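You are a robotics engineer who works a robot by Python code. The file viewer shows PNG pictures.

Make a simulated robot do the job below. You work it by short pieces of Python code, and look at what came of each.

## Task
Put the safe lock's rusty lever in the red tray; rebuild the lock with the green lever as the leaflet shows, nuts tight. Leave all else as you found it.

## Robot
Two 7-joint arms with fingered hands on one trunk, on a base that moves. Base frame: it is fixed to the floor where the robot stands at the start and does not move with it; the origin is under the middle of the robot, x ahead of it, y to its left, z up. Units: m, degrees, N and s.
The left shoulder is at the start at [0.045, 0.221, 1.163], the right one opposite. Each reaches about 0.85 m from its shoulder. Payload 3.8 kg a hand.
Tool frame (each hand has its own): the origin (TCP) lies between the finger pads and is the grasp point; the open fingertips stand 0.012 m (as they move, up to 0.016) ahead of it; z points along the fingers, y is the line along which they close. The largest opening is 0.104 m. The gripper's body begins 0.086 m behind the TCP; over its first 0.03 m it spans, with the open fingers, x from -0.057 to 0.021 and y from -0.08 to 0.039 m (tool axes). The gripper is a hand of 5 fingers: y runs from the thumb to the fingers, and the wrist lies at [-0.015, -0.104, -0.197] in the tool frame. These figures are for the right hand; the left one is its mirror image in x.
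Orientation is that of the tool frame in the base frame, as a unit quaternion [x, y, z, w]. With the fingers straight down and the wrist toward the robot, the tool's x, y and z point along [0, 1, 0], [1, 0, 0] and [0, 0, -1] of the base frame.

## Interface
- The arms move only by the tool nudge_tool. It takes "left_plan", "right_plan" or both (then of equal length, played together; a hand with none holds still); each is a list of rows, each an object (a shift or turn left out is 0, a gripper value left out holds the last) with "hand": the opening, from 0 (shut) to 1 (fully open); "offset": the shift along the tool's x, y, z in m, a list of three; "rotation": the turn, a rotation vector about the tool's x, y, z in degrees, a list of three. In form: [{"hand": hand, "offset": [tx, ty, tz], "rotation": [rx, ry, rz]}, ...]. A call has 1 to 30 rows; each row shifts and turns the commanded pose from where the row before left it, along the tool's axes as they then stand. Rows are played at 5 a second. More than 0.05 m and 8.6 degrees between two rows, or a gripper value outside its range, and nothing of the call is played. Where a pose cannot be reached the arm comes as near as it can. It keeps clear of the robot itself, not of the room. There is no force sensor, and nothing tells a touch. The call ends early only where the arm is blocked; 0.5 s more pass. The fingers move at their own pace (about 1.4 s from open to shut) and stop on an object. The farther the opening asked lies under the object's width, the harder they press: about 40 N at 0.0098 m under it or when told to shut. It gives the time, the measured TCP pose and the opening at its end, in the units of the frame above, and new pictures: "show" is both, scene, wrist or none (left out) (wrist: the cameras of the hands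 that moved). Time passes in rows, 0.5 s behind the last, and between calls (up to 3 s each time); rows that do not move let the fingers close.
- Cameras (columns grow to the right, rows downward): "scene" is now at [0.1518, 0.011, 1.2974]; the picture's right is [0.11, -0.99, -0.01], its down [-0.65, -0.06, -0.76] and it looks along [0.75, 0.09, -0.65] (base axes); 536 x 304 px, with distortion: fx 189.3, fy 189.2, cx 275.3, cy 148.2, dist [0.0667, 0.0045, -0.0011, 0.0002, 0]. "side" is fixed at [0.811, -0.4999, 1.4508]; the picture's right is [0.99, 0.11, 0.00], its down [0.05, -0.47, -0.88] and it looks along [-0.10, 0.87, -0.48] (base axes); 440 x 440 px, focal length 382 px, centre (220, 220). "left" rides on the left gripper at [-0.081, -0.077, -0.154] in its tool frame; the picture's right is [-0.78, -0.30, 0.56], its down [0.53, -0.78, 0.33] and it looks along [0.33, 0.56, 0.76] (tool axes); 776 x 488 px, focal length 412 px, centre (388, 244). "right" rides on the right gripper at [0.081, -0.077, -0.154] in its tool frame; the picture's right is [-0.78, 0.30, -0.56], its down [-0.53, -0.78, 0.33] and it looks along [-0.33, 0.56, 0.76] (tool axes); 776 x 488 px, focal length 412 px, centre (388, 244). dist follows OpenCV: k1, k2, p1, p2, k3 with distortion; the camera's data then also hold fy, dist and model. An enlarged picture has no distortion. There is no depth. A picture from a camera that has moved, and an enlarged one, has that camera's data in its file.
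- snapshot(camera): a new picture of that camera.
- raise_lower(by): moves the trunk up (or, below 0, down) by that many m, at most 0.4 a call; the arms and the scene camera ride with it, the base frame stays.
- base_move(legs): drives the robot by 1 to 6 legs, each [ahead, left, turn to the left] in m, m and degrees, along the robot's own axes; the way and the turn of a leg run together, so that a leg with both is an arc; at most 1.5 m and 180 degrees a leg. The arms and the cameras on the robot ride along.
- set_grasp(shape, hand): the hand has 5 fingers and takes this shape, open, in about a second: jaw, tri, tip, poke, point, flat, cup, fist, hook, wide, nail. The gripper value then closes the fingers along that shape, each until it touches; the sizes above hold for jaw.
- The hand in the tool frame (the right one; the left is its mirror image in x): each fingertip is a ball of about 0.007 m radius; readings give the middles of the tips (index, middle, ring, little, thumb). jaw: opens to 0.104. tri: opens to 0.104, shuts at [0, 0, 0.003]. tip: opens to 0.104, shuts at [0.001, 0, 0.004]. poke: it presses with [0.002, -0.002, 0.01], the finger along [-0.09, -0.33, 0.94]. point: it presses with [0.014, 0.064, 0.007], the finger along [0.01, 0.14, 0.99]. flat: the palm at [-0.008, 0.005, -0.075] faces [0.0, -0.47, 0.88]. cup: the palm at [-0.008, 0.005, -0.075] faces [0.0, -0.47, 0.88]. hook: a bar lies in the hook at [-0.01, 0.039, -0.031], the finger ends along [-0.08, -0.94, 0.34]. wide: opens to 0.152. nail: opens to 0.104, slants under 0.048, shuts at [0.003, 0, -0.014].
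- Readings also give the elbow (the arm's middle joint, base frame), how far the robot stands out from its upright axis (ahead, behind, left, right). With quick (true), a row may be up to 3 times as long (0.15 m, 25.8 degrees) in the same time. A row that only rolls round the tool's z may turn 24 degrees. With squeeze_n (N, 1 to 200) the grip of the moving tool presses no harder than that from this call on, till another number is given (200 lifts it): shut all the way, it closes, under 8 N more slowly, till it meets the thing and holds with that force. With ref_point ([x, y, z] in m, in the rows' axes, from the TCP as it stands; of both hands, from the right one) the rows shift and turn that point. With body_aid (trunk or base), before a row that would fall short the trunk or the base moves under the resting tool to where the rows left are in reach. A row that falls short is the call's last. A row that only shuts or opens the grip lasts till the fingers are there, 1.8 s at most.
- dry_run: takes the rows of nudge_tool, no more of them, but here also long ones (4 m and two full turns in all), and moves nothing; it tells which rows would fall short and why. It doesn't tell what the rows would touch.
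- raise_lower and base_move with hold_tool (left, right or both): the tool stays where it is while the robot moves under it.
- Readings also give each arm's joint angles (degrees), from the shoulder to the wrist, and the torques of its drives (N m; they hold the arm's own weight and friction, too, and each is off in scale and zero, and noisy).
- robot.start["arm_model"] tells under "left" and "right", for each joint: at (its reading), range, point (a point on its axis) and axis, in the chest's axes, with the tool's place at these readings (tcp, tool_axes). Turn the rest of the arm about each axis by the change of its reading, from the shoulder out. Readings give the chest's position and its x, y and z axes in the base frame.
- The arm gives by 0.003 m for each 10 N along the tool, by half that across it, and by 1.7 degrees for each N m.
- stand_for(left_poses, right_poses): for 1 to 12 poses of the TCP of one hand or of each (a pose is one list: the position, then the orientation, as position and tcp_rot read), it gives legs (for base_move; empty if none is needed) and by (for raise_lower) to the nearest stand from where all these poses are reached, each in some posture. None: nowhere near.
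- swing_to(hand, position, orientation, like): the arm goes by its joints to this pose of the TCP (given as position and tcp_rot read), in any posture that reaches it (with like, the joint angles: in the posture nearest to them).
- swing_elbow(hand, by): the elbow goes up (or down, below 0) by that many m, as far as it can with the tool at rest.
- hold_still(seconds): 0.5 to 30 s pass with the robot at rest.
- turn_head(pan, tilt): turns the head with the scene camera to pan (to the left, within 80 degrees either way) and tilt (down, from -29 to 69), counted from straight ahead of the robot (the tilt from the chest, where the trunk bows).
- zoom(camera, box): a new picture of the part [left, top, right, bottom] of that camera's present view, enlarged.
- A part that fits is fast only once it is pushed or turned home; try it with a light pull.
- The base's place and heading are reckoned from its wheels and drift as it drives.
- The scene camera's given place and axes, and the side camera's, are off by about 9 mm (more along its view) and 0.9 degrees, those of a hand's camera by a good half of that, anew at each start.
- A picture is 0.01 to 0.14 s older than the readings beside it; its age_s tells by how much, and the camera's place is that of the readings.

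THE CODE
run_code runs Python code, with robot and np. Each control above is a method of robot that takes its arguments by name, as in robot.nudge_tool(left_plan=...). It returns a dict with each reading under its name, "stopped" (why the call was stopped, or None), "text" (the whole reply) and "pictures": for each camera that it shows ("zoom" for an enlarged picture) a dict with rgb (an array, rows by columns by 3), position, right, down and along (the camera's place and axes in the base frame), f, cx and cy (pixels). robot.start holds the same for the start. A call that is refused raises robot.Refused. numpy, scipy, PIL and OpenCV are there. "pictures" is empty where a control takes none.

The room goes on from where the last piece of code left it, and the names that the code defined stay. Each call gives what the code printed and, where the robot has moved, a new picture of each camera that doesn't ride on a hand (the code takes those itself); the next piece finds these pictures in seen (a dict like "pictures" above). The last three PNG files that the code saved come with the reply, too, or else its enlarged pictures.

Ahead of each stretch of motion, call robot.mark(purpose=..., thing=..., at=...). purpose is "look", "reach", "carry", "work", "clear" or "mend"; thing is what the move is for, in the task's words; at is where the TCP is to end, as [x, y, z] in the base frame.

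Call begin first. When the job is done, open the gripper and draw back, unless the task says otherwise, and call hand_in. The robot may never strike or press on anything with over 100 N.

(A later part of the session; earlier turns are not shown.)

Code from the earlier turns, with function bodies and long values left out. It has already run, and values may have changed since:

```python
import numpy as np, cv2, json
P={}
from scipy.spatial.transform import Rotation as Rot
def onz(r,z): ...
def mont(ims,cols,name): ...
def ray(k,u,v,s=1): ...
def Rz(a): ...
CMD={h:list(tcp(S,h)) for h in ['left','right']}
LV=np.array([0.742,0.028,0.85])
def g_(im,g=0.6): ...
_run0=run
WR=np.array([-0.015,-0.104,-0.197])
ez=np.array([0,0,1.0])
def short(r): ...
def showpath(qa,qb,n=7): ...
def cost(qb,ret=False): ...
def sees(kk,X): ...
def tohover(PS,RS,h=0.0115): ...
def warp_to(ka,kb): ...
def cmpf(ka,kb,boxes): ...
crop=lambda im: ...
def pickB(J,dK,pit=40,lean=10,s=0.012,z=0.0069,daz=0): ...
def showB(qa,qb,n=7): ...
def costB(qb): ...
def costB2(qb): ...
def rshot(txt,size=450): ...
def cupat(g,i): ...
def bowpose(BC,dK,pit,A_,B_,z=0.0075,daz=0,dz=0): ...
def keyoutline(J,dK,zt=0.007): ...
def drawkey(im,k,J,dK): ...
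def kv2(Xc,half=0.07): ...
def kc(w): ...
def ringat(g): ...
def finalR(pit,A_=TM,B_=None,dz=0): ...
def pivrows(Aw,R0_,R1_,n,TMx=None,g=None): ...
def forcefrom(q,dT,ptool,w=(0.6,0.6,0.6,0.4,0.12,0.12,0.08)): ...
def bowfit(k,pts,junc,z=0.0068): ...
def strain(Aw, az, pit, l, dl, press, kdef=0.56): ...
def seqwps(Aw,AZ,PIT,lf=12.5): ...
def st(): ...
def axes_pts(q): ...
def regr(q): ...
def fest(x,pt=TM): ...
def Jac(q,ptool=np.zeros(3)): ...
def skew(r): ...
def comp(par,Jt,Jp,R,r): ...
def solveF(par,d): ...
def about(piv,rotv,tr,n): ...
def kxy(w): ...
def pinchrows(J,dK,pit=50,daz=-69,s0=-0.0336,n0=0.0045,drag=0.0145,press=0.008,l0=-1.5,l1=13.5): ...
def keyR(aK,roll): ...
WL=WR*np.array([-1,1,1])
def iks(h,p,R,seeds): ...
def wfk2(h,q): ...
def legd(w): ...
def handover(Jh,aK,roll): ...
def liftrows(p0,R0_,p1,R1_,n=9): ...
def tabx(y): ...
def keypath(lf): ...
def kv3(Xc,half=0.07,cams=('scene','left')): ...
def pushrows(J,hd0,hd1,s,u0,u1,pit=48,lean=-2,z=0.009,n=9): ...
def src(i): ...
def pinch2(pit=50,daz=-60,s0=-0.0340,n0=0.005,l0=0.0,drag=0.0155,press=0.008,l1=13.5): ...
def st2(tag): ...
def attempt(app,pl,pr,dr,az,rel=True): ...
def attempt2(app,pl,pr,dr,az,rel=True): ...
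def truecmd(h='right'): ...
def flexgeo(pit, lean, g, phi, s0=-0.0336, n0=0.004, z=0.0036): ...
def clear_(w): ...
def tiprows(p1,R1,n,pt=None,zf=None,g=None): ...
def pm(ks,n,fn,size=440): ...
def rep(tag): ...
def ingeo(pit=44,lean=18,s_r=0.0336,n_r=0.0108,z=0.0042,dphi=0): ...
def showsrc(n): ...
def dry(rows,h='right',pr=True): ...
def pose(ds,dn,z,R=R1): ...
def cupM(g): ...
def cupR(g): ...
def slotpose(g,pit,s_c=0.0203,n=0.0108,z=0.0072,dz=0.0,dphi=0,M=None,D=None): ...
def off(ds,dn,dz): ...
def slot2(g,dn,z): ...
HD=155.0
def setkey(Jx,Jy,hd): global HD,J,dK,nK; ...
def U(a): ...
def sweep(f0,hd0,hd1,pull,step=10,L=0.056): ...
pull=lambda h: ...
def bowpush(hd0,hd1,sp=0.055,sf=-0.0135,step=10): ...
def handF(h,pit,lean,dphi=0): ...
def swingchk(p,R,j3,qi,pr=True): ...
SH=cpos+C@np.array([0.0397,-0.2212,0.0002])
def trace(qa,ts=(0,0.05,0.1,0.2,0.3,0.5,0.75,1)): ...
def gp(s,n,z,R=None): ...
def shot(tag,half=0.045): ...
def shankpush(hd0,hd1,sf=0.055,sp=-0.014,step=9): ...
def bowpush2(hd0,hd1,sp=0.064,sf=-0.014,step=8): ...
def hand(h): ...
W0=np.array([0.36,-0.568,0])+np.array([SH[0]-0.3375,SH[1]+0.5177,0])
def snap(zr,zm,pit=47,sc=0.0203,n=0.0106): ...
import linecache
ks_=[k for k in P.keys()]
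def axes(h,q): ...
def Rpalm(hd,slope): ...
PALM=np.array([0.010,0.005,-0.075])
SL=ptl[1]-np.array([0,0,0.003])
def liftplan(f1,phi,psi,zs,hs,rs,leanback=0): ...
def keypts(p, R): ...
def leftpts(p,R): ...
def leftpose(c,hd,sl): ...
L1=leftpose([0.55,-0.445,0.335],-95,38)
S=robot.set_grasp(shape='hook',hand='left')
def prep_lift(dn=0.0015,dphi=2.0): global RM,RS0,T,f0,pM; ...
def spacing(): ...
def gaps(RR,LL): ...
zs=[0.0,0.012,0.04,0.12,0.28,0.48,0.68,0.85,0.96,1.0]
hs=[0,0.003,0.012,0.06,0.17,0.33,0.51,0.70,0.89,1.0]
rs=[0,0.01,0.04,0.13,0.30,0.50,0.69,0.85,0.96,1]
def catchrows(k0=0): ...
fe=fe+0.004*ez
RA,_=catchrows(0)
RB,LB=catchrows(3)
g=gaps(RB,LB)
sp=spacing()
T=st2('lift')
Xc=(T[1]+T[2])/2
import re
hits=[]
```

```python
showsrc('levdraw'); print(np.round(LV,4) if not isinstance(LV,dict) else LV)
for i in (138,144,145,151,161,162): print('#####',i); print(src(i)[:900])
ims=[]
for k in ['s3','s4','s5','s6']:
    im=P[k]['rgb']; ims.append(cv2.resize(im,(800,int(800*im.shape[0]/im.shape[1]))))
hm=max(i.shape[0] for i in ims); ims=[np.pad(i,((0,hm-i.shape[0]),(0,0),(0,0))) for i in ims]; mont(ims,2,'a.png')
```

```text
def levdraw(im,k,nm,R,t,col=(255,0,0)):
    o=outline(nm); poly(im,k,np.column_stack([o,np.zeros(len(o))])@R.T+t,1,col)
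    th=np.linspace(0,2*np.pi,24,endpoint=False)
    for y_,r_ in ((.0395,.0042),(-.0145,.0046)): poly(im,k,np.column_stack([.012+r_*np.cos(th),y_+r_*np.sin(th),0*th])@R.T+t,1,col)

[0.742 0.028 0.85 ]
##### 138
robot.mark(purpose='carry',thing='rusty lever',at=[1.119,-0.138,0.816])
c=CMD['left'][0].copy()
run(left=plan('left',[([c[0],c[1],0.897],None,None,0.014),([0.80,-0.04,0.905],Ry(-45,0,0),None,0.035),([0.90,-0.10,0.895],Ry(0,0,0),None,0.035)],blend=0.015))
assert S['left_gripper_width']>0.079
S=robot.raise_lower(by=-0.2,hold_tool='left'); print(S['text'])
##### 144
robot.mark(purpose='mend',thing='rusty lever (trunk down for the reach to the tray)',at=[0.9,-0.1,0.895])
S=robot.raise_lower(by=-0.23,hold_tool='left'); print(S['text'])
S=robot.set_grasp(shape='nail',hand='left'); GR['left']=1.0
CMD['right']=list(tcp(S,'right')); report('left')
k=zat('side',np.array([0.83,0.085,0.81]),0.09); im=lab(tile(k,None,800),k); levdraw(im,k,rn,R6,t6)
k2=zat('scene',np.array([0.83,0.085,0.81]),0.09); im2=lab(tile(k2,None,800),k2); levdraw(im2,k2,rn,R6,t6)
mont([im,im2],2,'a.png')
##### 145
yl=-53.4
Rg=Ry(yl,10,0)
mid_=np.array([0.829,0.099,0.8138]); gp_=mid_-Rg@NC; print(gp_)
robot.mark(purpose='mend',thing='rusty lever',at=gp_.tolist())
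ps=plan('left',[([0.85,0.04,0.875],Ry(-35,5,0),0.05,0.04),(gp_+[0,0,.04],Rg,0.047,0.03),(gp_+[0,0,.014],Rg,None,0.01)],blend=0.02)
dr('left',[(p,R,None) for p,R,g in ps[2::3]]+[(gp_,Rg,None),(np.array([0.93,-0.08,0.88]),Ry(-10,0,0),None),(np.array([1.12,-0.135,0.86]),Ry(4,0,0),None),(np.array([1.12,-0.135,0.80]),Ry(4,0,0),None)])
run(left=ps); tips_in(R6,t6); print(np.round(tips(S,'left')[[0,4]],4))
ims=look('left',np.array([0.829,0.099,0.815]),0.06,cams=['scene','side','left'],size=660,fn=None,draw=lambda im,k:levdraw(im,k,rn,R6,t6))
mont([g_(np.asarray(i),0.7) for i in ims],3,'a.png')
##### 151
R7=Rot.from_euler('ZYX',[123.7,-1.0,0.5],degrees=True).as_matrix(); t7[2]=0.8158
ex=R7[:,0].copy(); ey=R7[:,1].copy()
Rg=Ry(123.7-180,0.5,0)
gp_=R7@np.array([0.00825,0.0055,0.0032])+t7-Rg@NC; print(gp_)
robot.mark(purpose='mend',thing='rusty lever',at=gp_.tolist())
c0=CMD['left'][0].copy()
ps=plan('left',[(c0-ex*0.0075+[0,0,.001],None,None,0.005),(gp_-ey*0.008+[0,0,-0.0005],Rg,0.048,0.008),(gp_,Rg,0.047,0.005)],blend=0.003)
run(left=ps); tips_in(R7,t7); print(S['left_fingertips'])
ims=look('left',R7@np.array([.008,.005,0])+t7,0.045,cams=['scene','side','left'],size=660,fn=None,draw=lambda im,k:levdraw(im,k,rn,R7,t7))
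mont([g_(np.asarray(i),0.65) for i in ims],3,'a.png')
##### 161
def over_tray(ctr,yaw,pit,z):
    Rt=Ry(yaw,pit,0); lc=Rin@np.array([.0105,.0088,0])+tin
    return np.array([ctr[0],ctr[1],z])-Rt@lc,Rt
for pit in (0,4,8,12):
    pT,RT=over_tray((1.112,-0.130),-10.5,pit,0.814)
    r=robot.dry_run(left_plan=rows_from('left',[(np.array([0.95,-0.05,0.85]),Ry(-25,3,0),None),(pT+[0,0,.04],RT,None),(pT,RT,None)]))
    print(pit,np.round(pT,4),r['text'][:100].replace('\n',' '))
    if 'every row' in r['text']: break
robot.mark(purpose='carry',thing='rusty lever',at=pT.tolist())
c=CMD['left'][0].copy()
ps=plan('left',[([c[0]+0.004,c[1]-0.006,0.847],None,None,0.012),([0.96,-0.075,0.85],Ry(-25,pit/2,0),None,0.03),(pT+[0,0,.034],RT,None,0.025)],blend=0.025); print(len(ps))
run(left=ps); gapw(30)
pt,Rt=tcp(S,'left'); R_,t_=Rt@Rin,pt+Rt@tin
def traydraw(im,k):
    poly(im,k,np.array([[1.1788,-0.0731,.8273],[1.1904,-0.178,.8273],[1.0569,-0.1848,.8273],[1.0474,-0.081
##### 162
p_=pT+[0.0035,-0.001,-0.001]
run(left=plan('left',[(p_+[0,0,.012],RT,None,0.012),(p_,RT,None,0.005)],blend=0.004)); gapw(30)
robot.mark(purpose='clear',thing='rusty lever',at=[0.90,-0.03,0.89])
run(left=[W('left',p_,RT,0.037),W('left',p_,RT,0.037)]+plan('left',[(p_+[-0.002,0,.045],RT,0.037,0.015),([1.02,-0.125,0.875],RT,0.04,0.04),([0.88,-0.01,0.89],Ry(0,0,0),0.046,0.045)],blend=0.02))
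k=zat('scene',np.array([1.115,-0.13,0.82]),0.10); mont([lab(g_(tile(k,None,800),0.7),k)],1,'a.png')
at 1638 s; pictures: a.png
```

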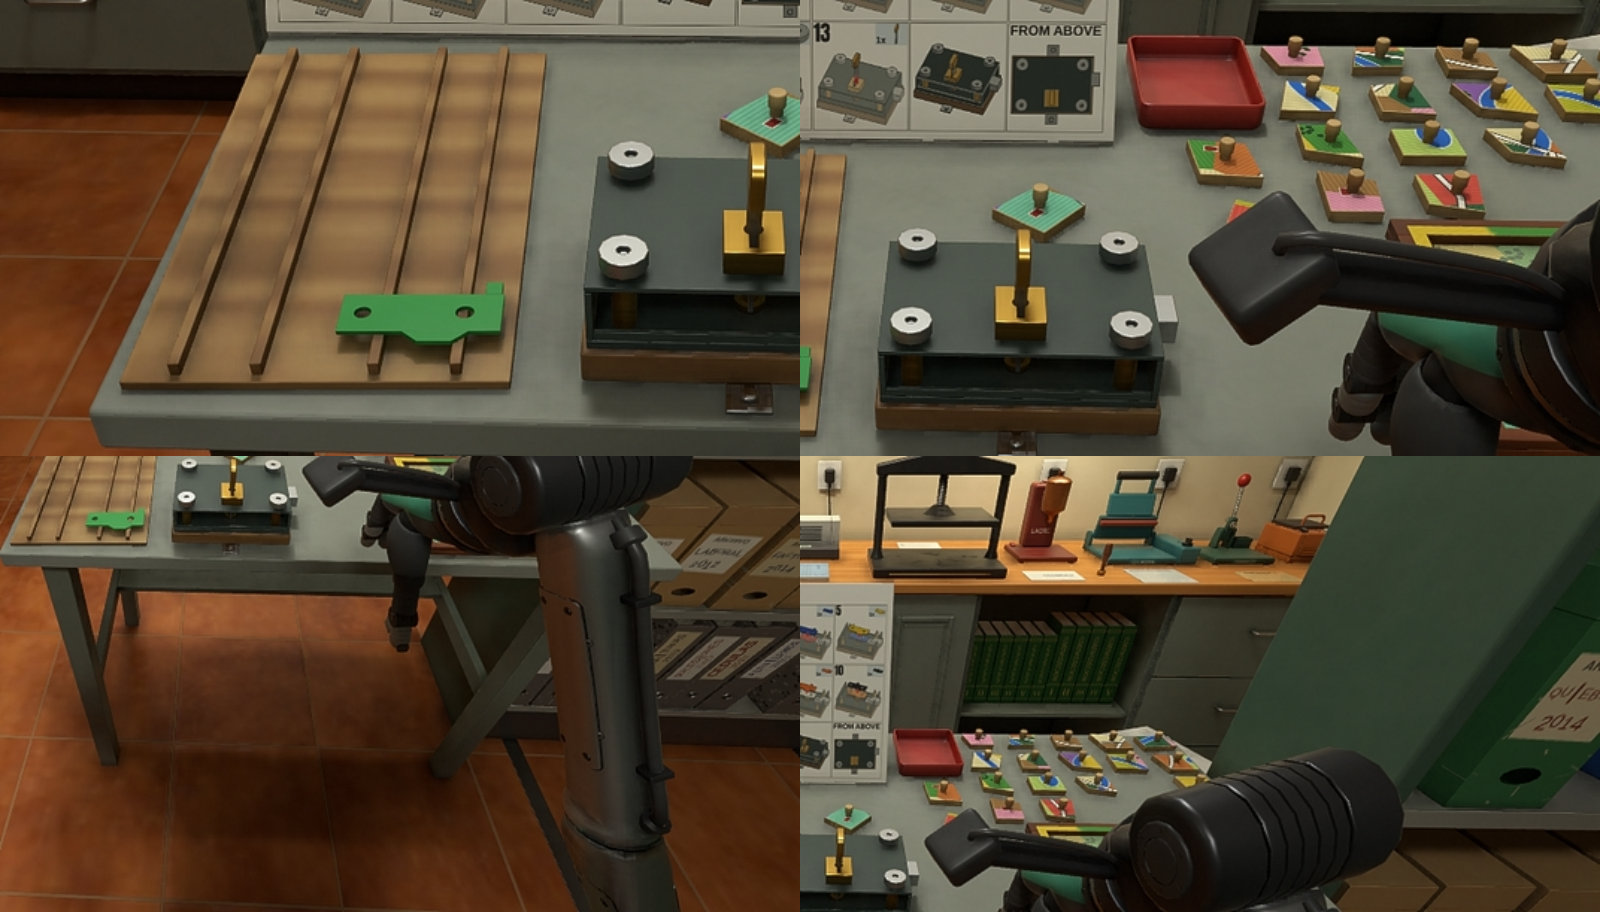

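```python
hits=[i for i in sorted([int(k[4:]) for k in linecache.cache if k.startswith('code') and k[4:].isdigit()]) if re.search(r'both hands|two.hand|bimanual|SHL',src(i))]
print(hits)
bx,by,bh=S['robot x, y, heading']; RB_=Rz(bh); B0=np.array([bx,by,0])
def torob(w): return RB_.T@(np.array(w)-B0)
def towor(r): return B0+RB_@np.array(r)
print('SH',torob(SH),'SL',torob(SL),'W0',torob(W0))
r=robot.snapshot(camera='scene'); P['sX']=r['pictures']['scene']; r=robot.snapshot(camera='left'); P['lX']=r['pictures']['left']; r=robot.snapshot(camera='right'); P['rX']=r['pictures']['right']
print(r['text'][:300])
for px in ((480,575),(560,515),(650,460),(740,430),(810,450)):
    print(px,[np.round(torob(onz(ray('sX',px[0]/3,px[1]/3),z))[:2],3).tolist() for z in (0.15,0.25,0.35)])
ims=[cv2.resize(g_(P[k]['rgb'],0.6).astype(np.uint8),None,fx=1.15,fy=1.15) for k in ('lX','rX')]; mont(ims,2,'a.png')
```

```text
[468, 627]
SH [ 0.1543 -0.222   0.8695] SL [0.1531 0.2203 0.8693] W0 [ 0.1699 -0.2749  0.    ]
taken
(480, 575) [[0.231, 0.153], [0.232, 0.128], [0.232, 0.103]]
(560, 515) [[0.238, 0.041], [0.237, 0.031], [0.237, 0.02]]
(650, 460) [[0.232, -0.088], [0.232, -0.083], [0.232, -0.077]]
(740, 430) [[0.196, -0.212], [0.201, -0.191], [0.206, -0.17]]
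(810, 450) [[0.113, -0.281], [0.128, -0.252], [0.143, -0.222]]
at 1638 s; pictures: a.png
```

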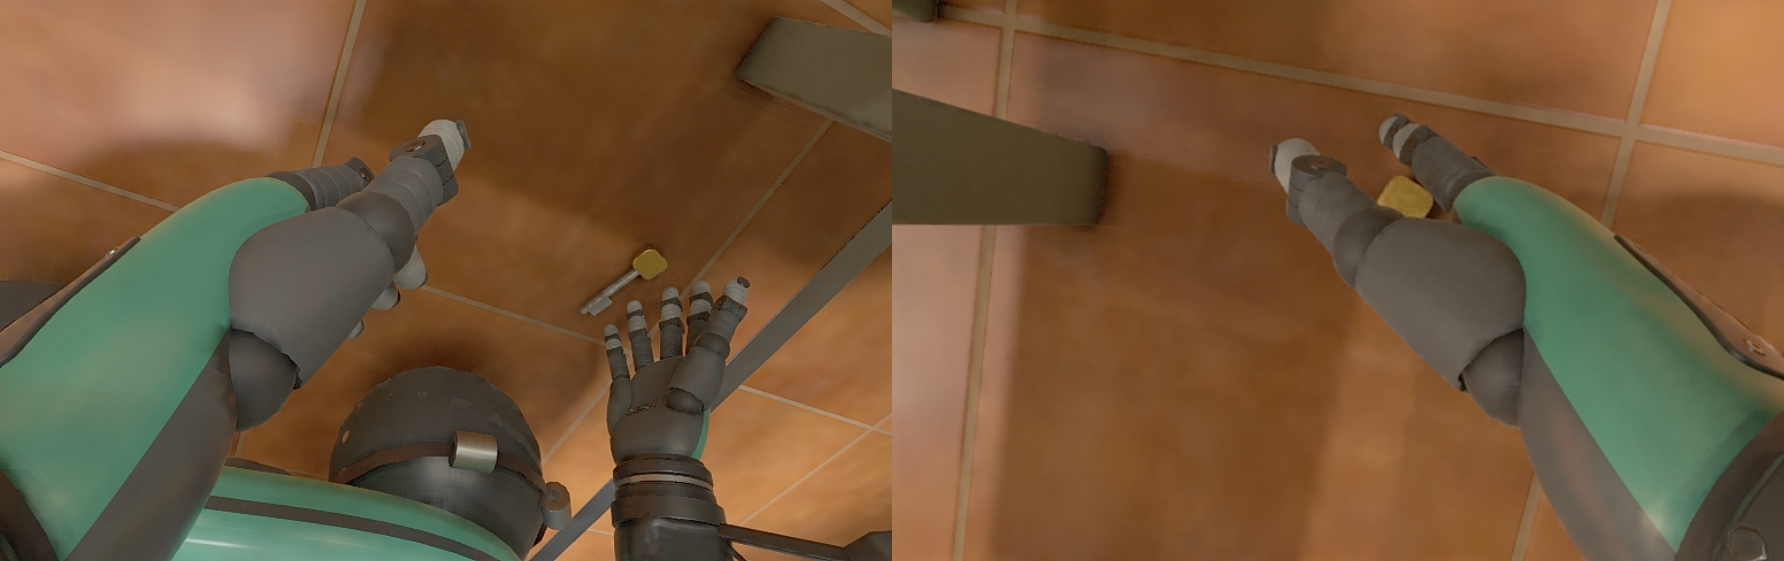

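```python
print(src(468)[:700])
CMD['right']=list(truecmd()); CMD['left']=list(truecmd('left'))
def handpose(h,tip_r,wrist_r,roll,tipT):
    # hand pose with the tool point tipT at tip_r and the wrist toward wrist_r (robot frame); roll = heading of the palm side
    Wt=WR if h=='right' else WL; a=tipT-Wt; a=a/np.linalg.norm(a); d=np.array(tip_r)-np.array(wrist_r); d/=np.linalg.norm(d)
    pn=np.array([0,-0.47,0.88]); pn=pn-a*(pn@a); pn/=np.linalg.norm(pn); u=U(roll); u=u-d*(u@d); u/=np.linalg.norm(u)
    R=RB_@np.array([d,u,np.cross(d,u)]).T@np.array([a,pn,np.cross(a,pn)]); return towor(tip_r)-R@tipT,R
MT_=np.array([-0.0093,0.1095,-0.024]); Lh=np.linalg.norm(MT_-WR); print(Lh)
for zw in (0.40,0.34,0.30):
  o=[]
  for xw in (0.25,0.26,0.27,0.28,0.29,0.30):
    p,R=handpose('right',[xw,-0.10,zw-Lh],[xw,-0.10,zw],90,MT_)
    pa,Ra=handpose('right',[0.36,-0.2,zw-Lh+0.02],[0.36,-0.2,zw+0.02],90,MT_)
    r=dry([(pa,Ra,None),(p,R,None)],pr=False); o.append((xw,short(r)))
  print(zw,o)
print(r['text'][:600])
```

```text
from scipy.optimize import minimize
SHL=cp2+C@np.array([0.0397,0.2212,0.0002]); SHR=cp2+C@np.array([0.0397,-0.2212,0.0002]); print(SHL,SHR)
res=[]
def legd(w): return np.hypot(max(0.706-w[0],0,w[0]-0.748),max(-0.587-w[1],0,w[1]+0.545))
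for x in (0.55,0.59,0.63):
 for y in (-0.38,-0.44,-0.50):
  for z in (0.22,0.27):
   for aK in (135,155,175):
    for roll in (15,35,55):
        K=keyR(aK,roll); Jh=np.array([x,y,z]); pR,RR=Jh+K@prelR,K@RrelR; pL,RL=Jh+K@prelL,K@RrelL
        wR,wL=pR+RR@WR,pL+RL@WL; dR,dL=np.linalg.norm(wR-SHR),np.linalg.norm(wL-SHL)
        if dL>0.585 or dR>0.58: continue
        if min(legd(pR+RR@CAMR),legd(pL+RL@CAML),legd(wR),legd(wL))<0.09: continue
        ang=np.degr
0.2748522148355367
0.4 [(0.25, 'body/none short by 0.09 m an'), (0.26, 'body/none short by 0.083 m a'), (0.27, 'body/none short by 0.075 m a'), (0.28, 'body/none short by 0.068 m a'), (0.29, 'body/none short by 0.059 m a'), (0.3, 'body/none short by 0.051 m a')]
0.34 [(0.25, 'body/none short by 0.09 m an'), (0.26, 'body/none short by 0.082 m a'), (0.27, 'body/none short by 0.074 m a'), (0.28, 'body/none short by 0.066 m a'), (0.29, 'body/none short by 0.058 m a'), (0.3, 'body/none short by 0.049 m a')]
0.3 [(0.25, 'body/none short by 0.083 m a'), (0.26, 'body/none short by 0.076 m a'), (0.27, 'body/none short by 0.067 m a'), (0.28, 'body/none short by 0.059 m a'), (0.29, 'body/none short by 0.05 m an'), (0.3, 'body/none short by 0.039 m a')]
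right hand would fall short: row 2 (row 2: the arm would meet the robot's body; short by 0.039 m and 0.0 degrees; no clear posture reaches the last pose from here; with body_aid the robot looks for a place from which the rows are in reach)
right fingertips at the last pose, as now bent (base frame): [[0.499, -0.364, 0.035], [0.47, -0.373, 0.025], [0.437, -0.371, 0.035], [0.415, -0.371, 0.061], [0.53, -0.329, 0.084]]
at 1638 s; pictures: scene, side
```

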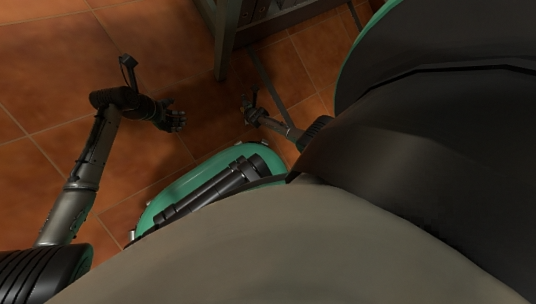

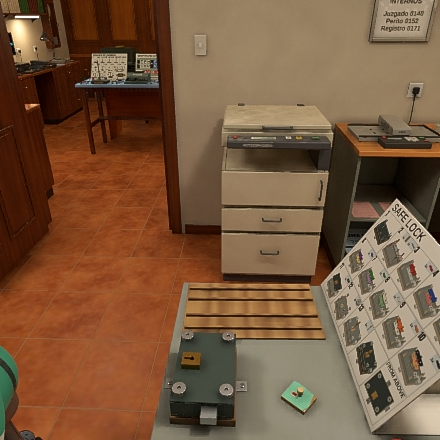

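```python
MTL=MT_*np.array([-1,1,1])
def probe(xw,yw,zw,tip=None,roll=-90):
    tip=[xw,yw,zw-Lh] if tip is None else tip
    p,R=handpose('left',tip,[xw,yw,zw],roll,MTL); pa,Ra=handpose('left',[0.38,yw,0.13],[0.38,yw,0.13+Lh],roll,MTL); pb,Rb=handpose('left',[0.36,yw,zw-Lh+0.03],[0.36,yw,zw+0.03],roll,MTL)
    return dry([(pa,Ra,None),(pb,Rb,None),(p,R,None)],'left',pr=False)
for yw in (0.10,0.14,0.18):
  for zw in (0.40,0.30,0.285):
    r=probe(0.22,yw,zw); t=r['text'].split('\n')[0]; print(yw,zw,t[24:130])
```

```text
0.1 0.4 rt: row 3 (row 3: the arm would meet the robot's body; short by 0.117 m and 0.0 degrees; no clear posture 
0.1 0.3 rt: row 3 (row 3: the arm would meet the robot's body; short by 0.117 m and 0.0 degrees; no clear posture 
0.1 0.285 rt: row 3 (row 3: the arm would meet the robot's body; short by 0.113 m and 0.0 degrees; no clear posture 
0.14 0.4 rt: row 3 (row 3: the arm would meet the robot's body; short by 0.107 m and 0.0 degrees; no clear posture 
0.14 0.3 rt: row 3 (row 3: the arm would meet the robot's body; short by 0.106 m and 0.0 degrees; no clear posture 
0.14 0.285 rt: row 3 (row 3: the arm would meet the robot's body; short by 0.096 m and 0.0 degrees; no clear posture 
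0.18 0.4 rt: row 3 (row 3: the arm would meet the robot's body; short by 0.09 m and 0.0 degrees; no clear posture r
0.18 0.3 rt: row 3 (row 3: the arm would meet the robot's body; short by 0.089 m and 0.0 degrees; no clear posture 
0.18 0.285 rt: row 3 (row 3: the arm would meet the robot's body; short by 0.074 m and 0.0 degrees; no clear posture
at 1638 s; pictures: scene, side
```

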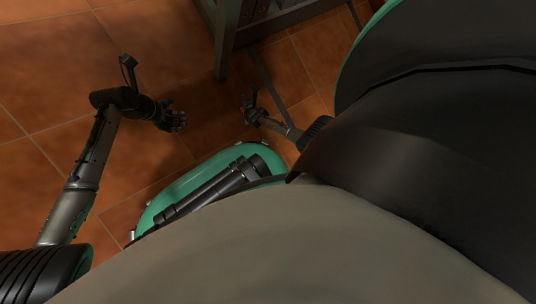

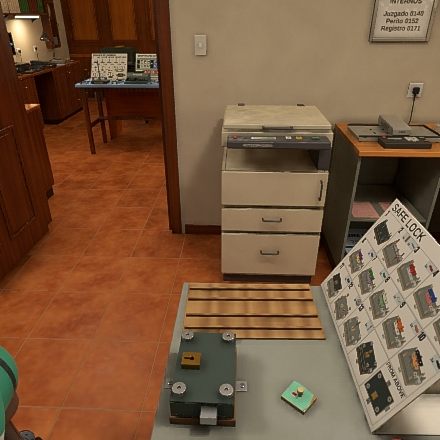

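```python
allk=sorted([int(k[4:]) for k in linecache.cache if k.startswith('code') and k[4:].isdigit()])
hits=[i for i in allk if re.search(r'LEG|wall|WALL|XW|xw',src(i))]
print(hits)
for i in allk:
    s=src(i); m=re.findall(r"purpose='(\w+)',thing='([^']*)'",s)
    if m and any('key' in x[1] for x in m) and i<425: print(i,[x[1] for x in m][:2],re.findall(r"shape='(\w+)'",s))
```

```text
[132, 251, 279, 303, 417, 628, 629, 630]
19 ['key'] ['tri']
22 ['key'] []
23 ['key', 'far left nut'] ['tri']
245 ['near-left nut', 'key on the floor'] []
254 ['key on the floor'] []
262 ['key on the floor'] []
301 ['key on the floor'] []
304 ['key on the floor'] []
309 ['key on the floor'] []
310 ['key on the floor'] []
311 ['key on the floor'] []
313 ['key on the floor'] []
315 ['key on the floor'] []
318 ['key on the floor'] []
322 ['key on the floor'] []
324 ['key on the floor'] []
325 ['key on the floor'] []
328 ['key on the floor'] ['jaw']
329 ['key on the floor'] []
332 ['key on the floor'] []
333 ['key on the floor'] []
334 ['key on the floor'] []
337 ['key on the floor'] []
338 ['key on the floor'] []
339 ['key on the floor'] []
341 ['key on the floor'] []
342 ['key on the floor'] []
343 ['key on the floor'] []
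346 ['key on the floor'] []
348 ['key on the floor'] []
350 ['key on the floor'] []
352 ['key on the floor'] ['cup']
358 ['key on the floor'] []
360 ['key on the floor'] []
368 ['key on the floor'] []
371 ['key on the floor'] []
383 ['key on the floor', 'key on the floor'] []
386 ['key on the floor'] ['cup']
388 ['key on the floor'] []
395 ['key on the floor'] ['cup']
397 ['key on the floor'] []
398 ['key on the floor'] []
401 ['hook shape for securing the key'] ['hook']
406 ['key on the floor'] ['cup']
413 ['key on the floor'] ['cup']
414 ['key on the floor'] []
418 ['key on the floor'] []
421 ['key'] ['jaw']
at 1638 s; pictures: none, as the robot has not moved
```

```python
def tl(k,sz=590):
    im=np.ascontiguousarray(g_(np.asarray(P[k]['rgb']).astype(np.uint8),0.5)).astype(np.uint8); im=cv2.resize(im,(sz,sz),interpolation=cv2.INTER_AREA); cv2.putText(im,k,(5,20),0,0.7,(255,255,0),2); return im
mont([tl(k) for k in ['r1234','r1240','r1246','r1252','r1258','r1264','s1244','s1256','s1262']],3,'a.png')
mont([tl(k) for k in ['r1284','r1290','s1288','r1336','r1342','r1348','r1354','r1360','r1366']],3,'b.png')
mont([tl(k) for k in ['s1340','s1346','s1352','s1358','s1364','s1370','r1350','r1356','r1362']],3,'c.png')
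```

```text
at 1638 s; pictures: a.png, b.png, c.png
```

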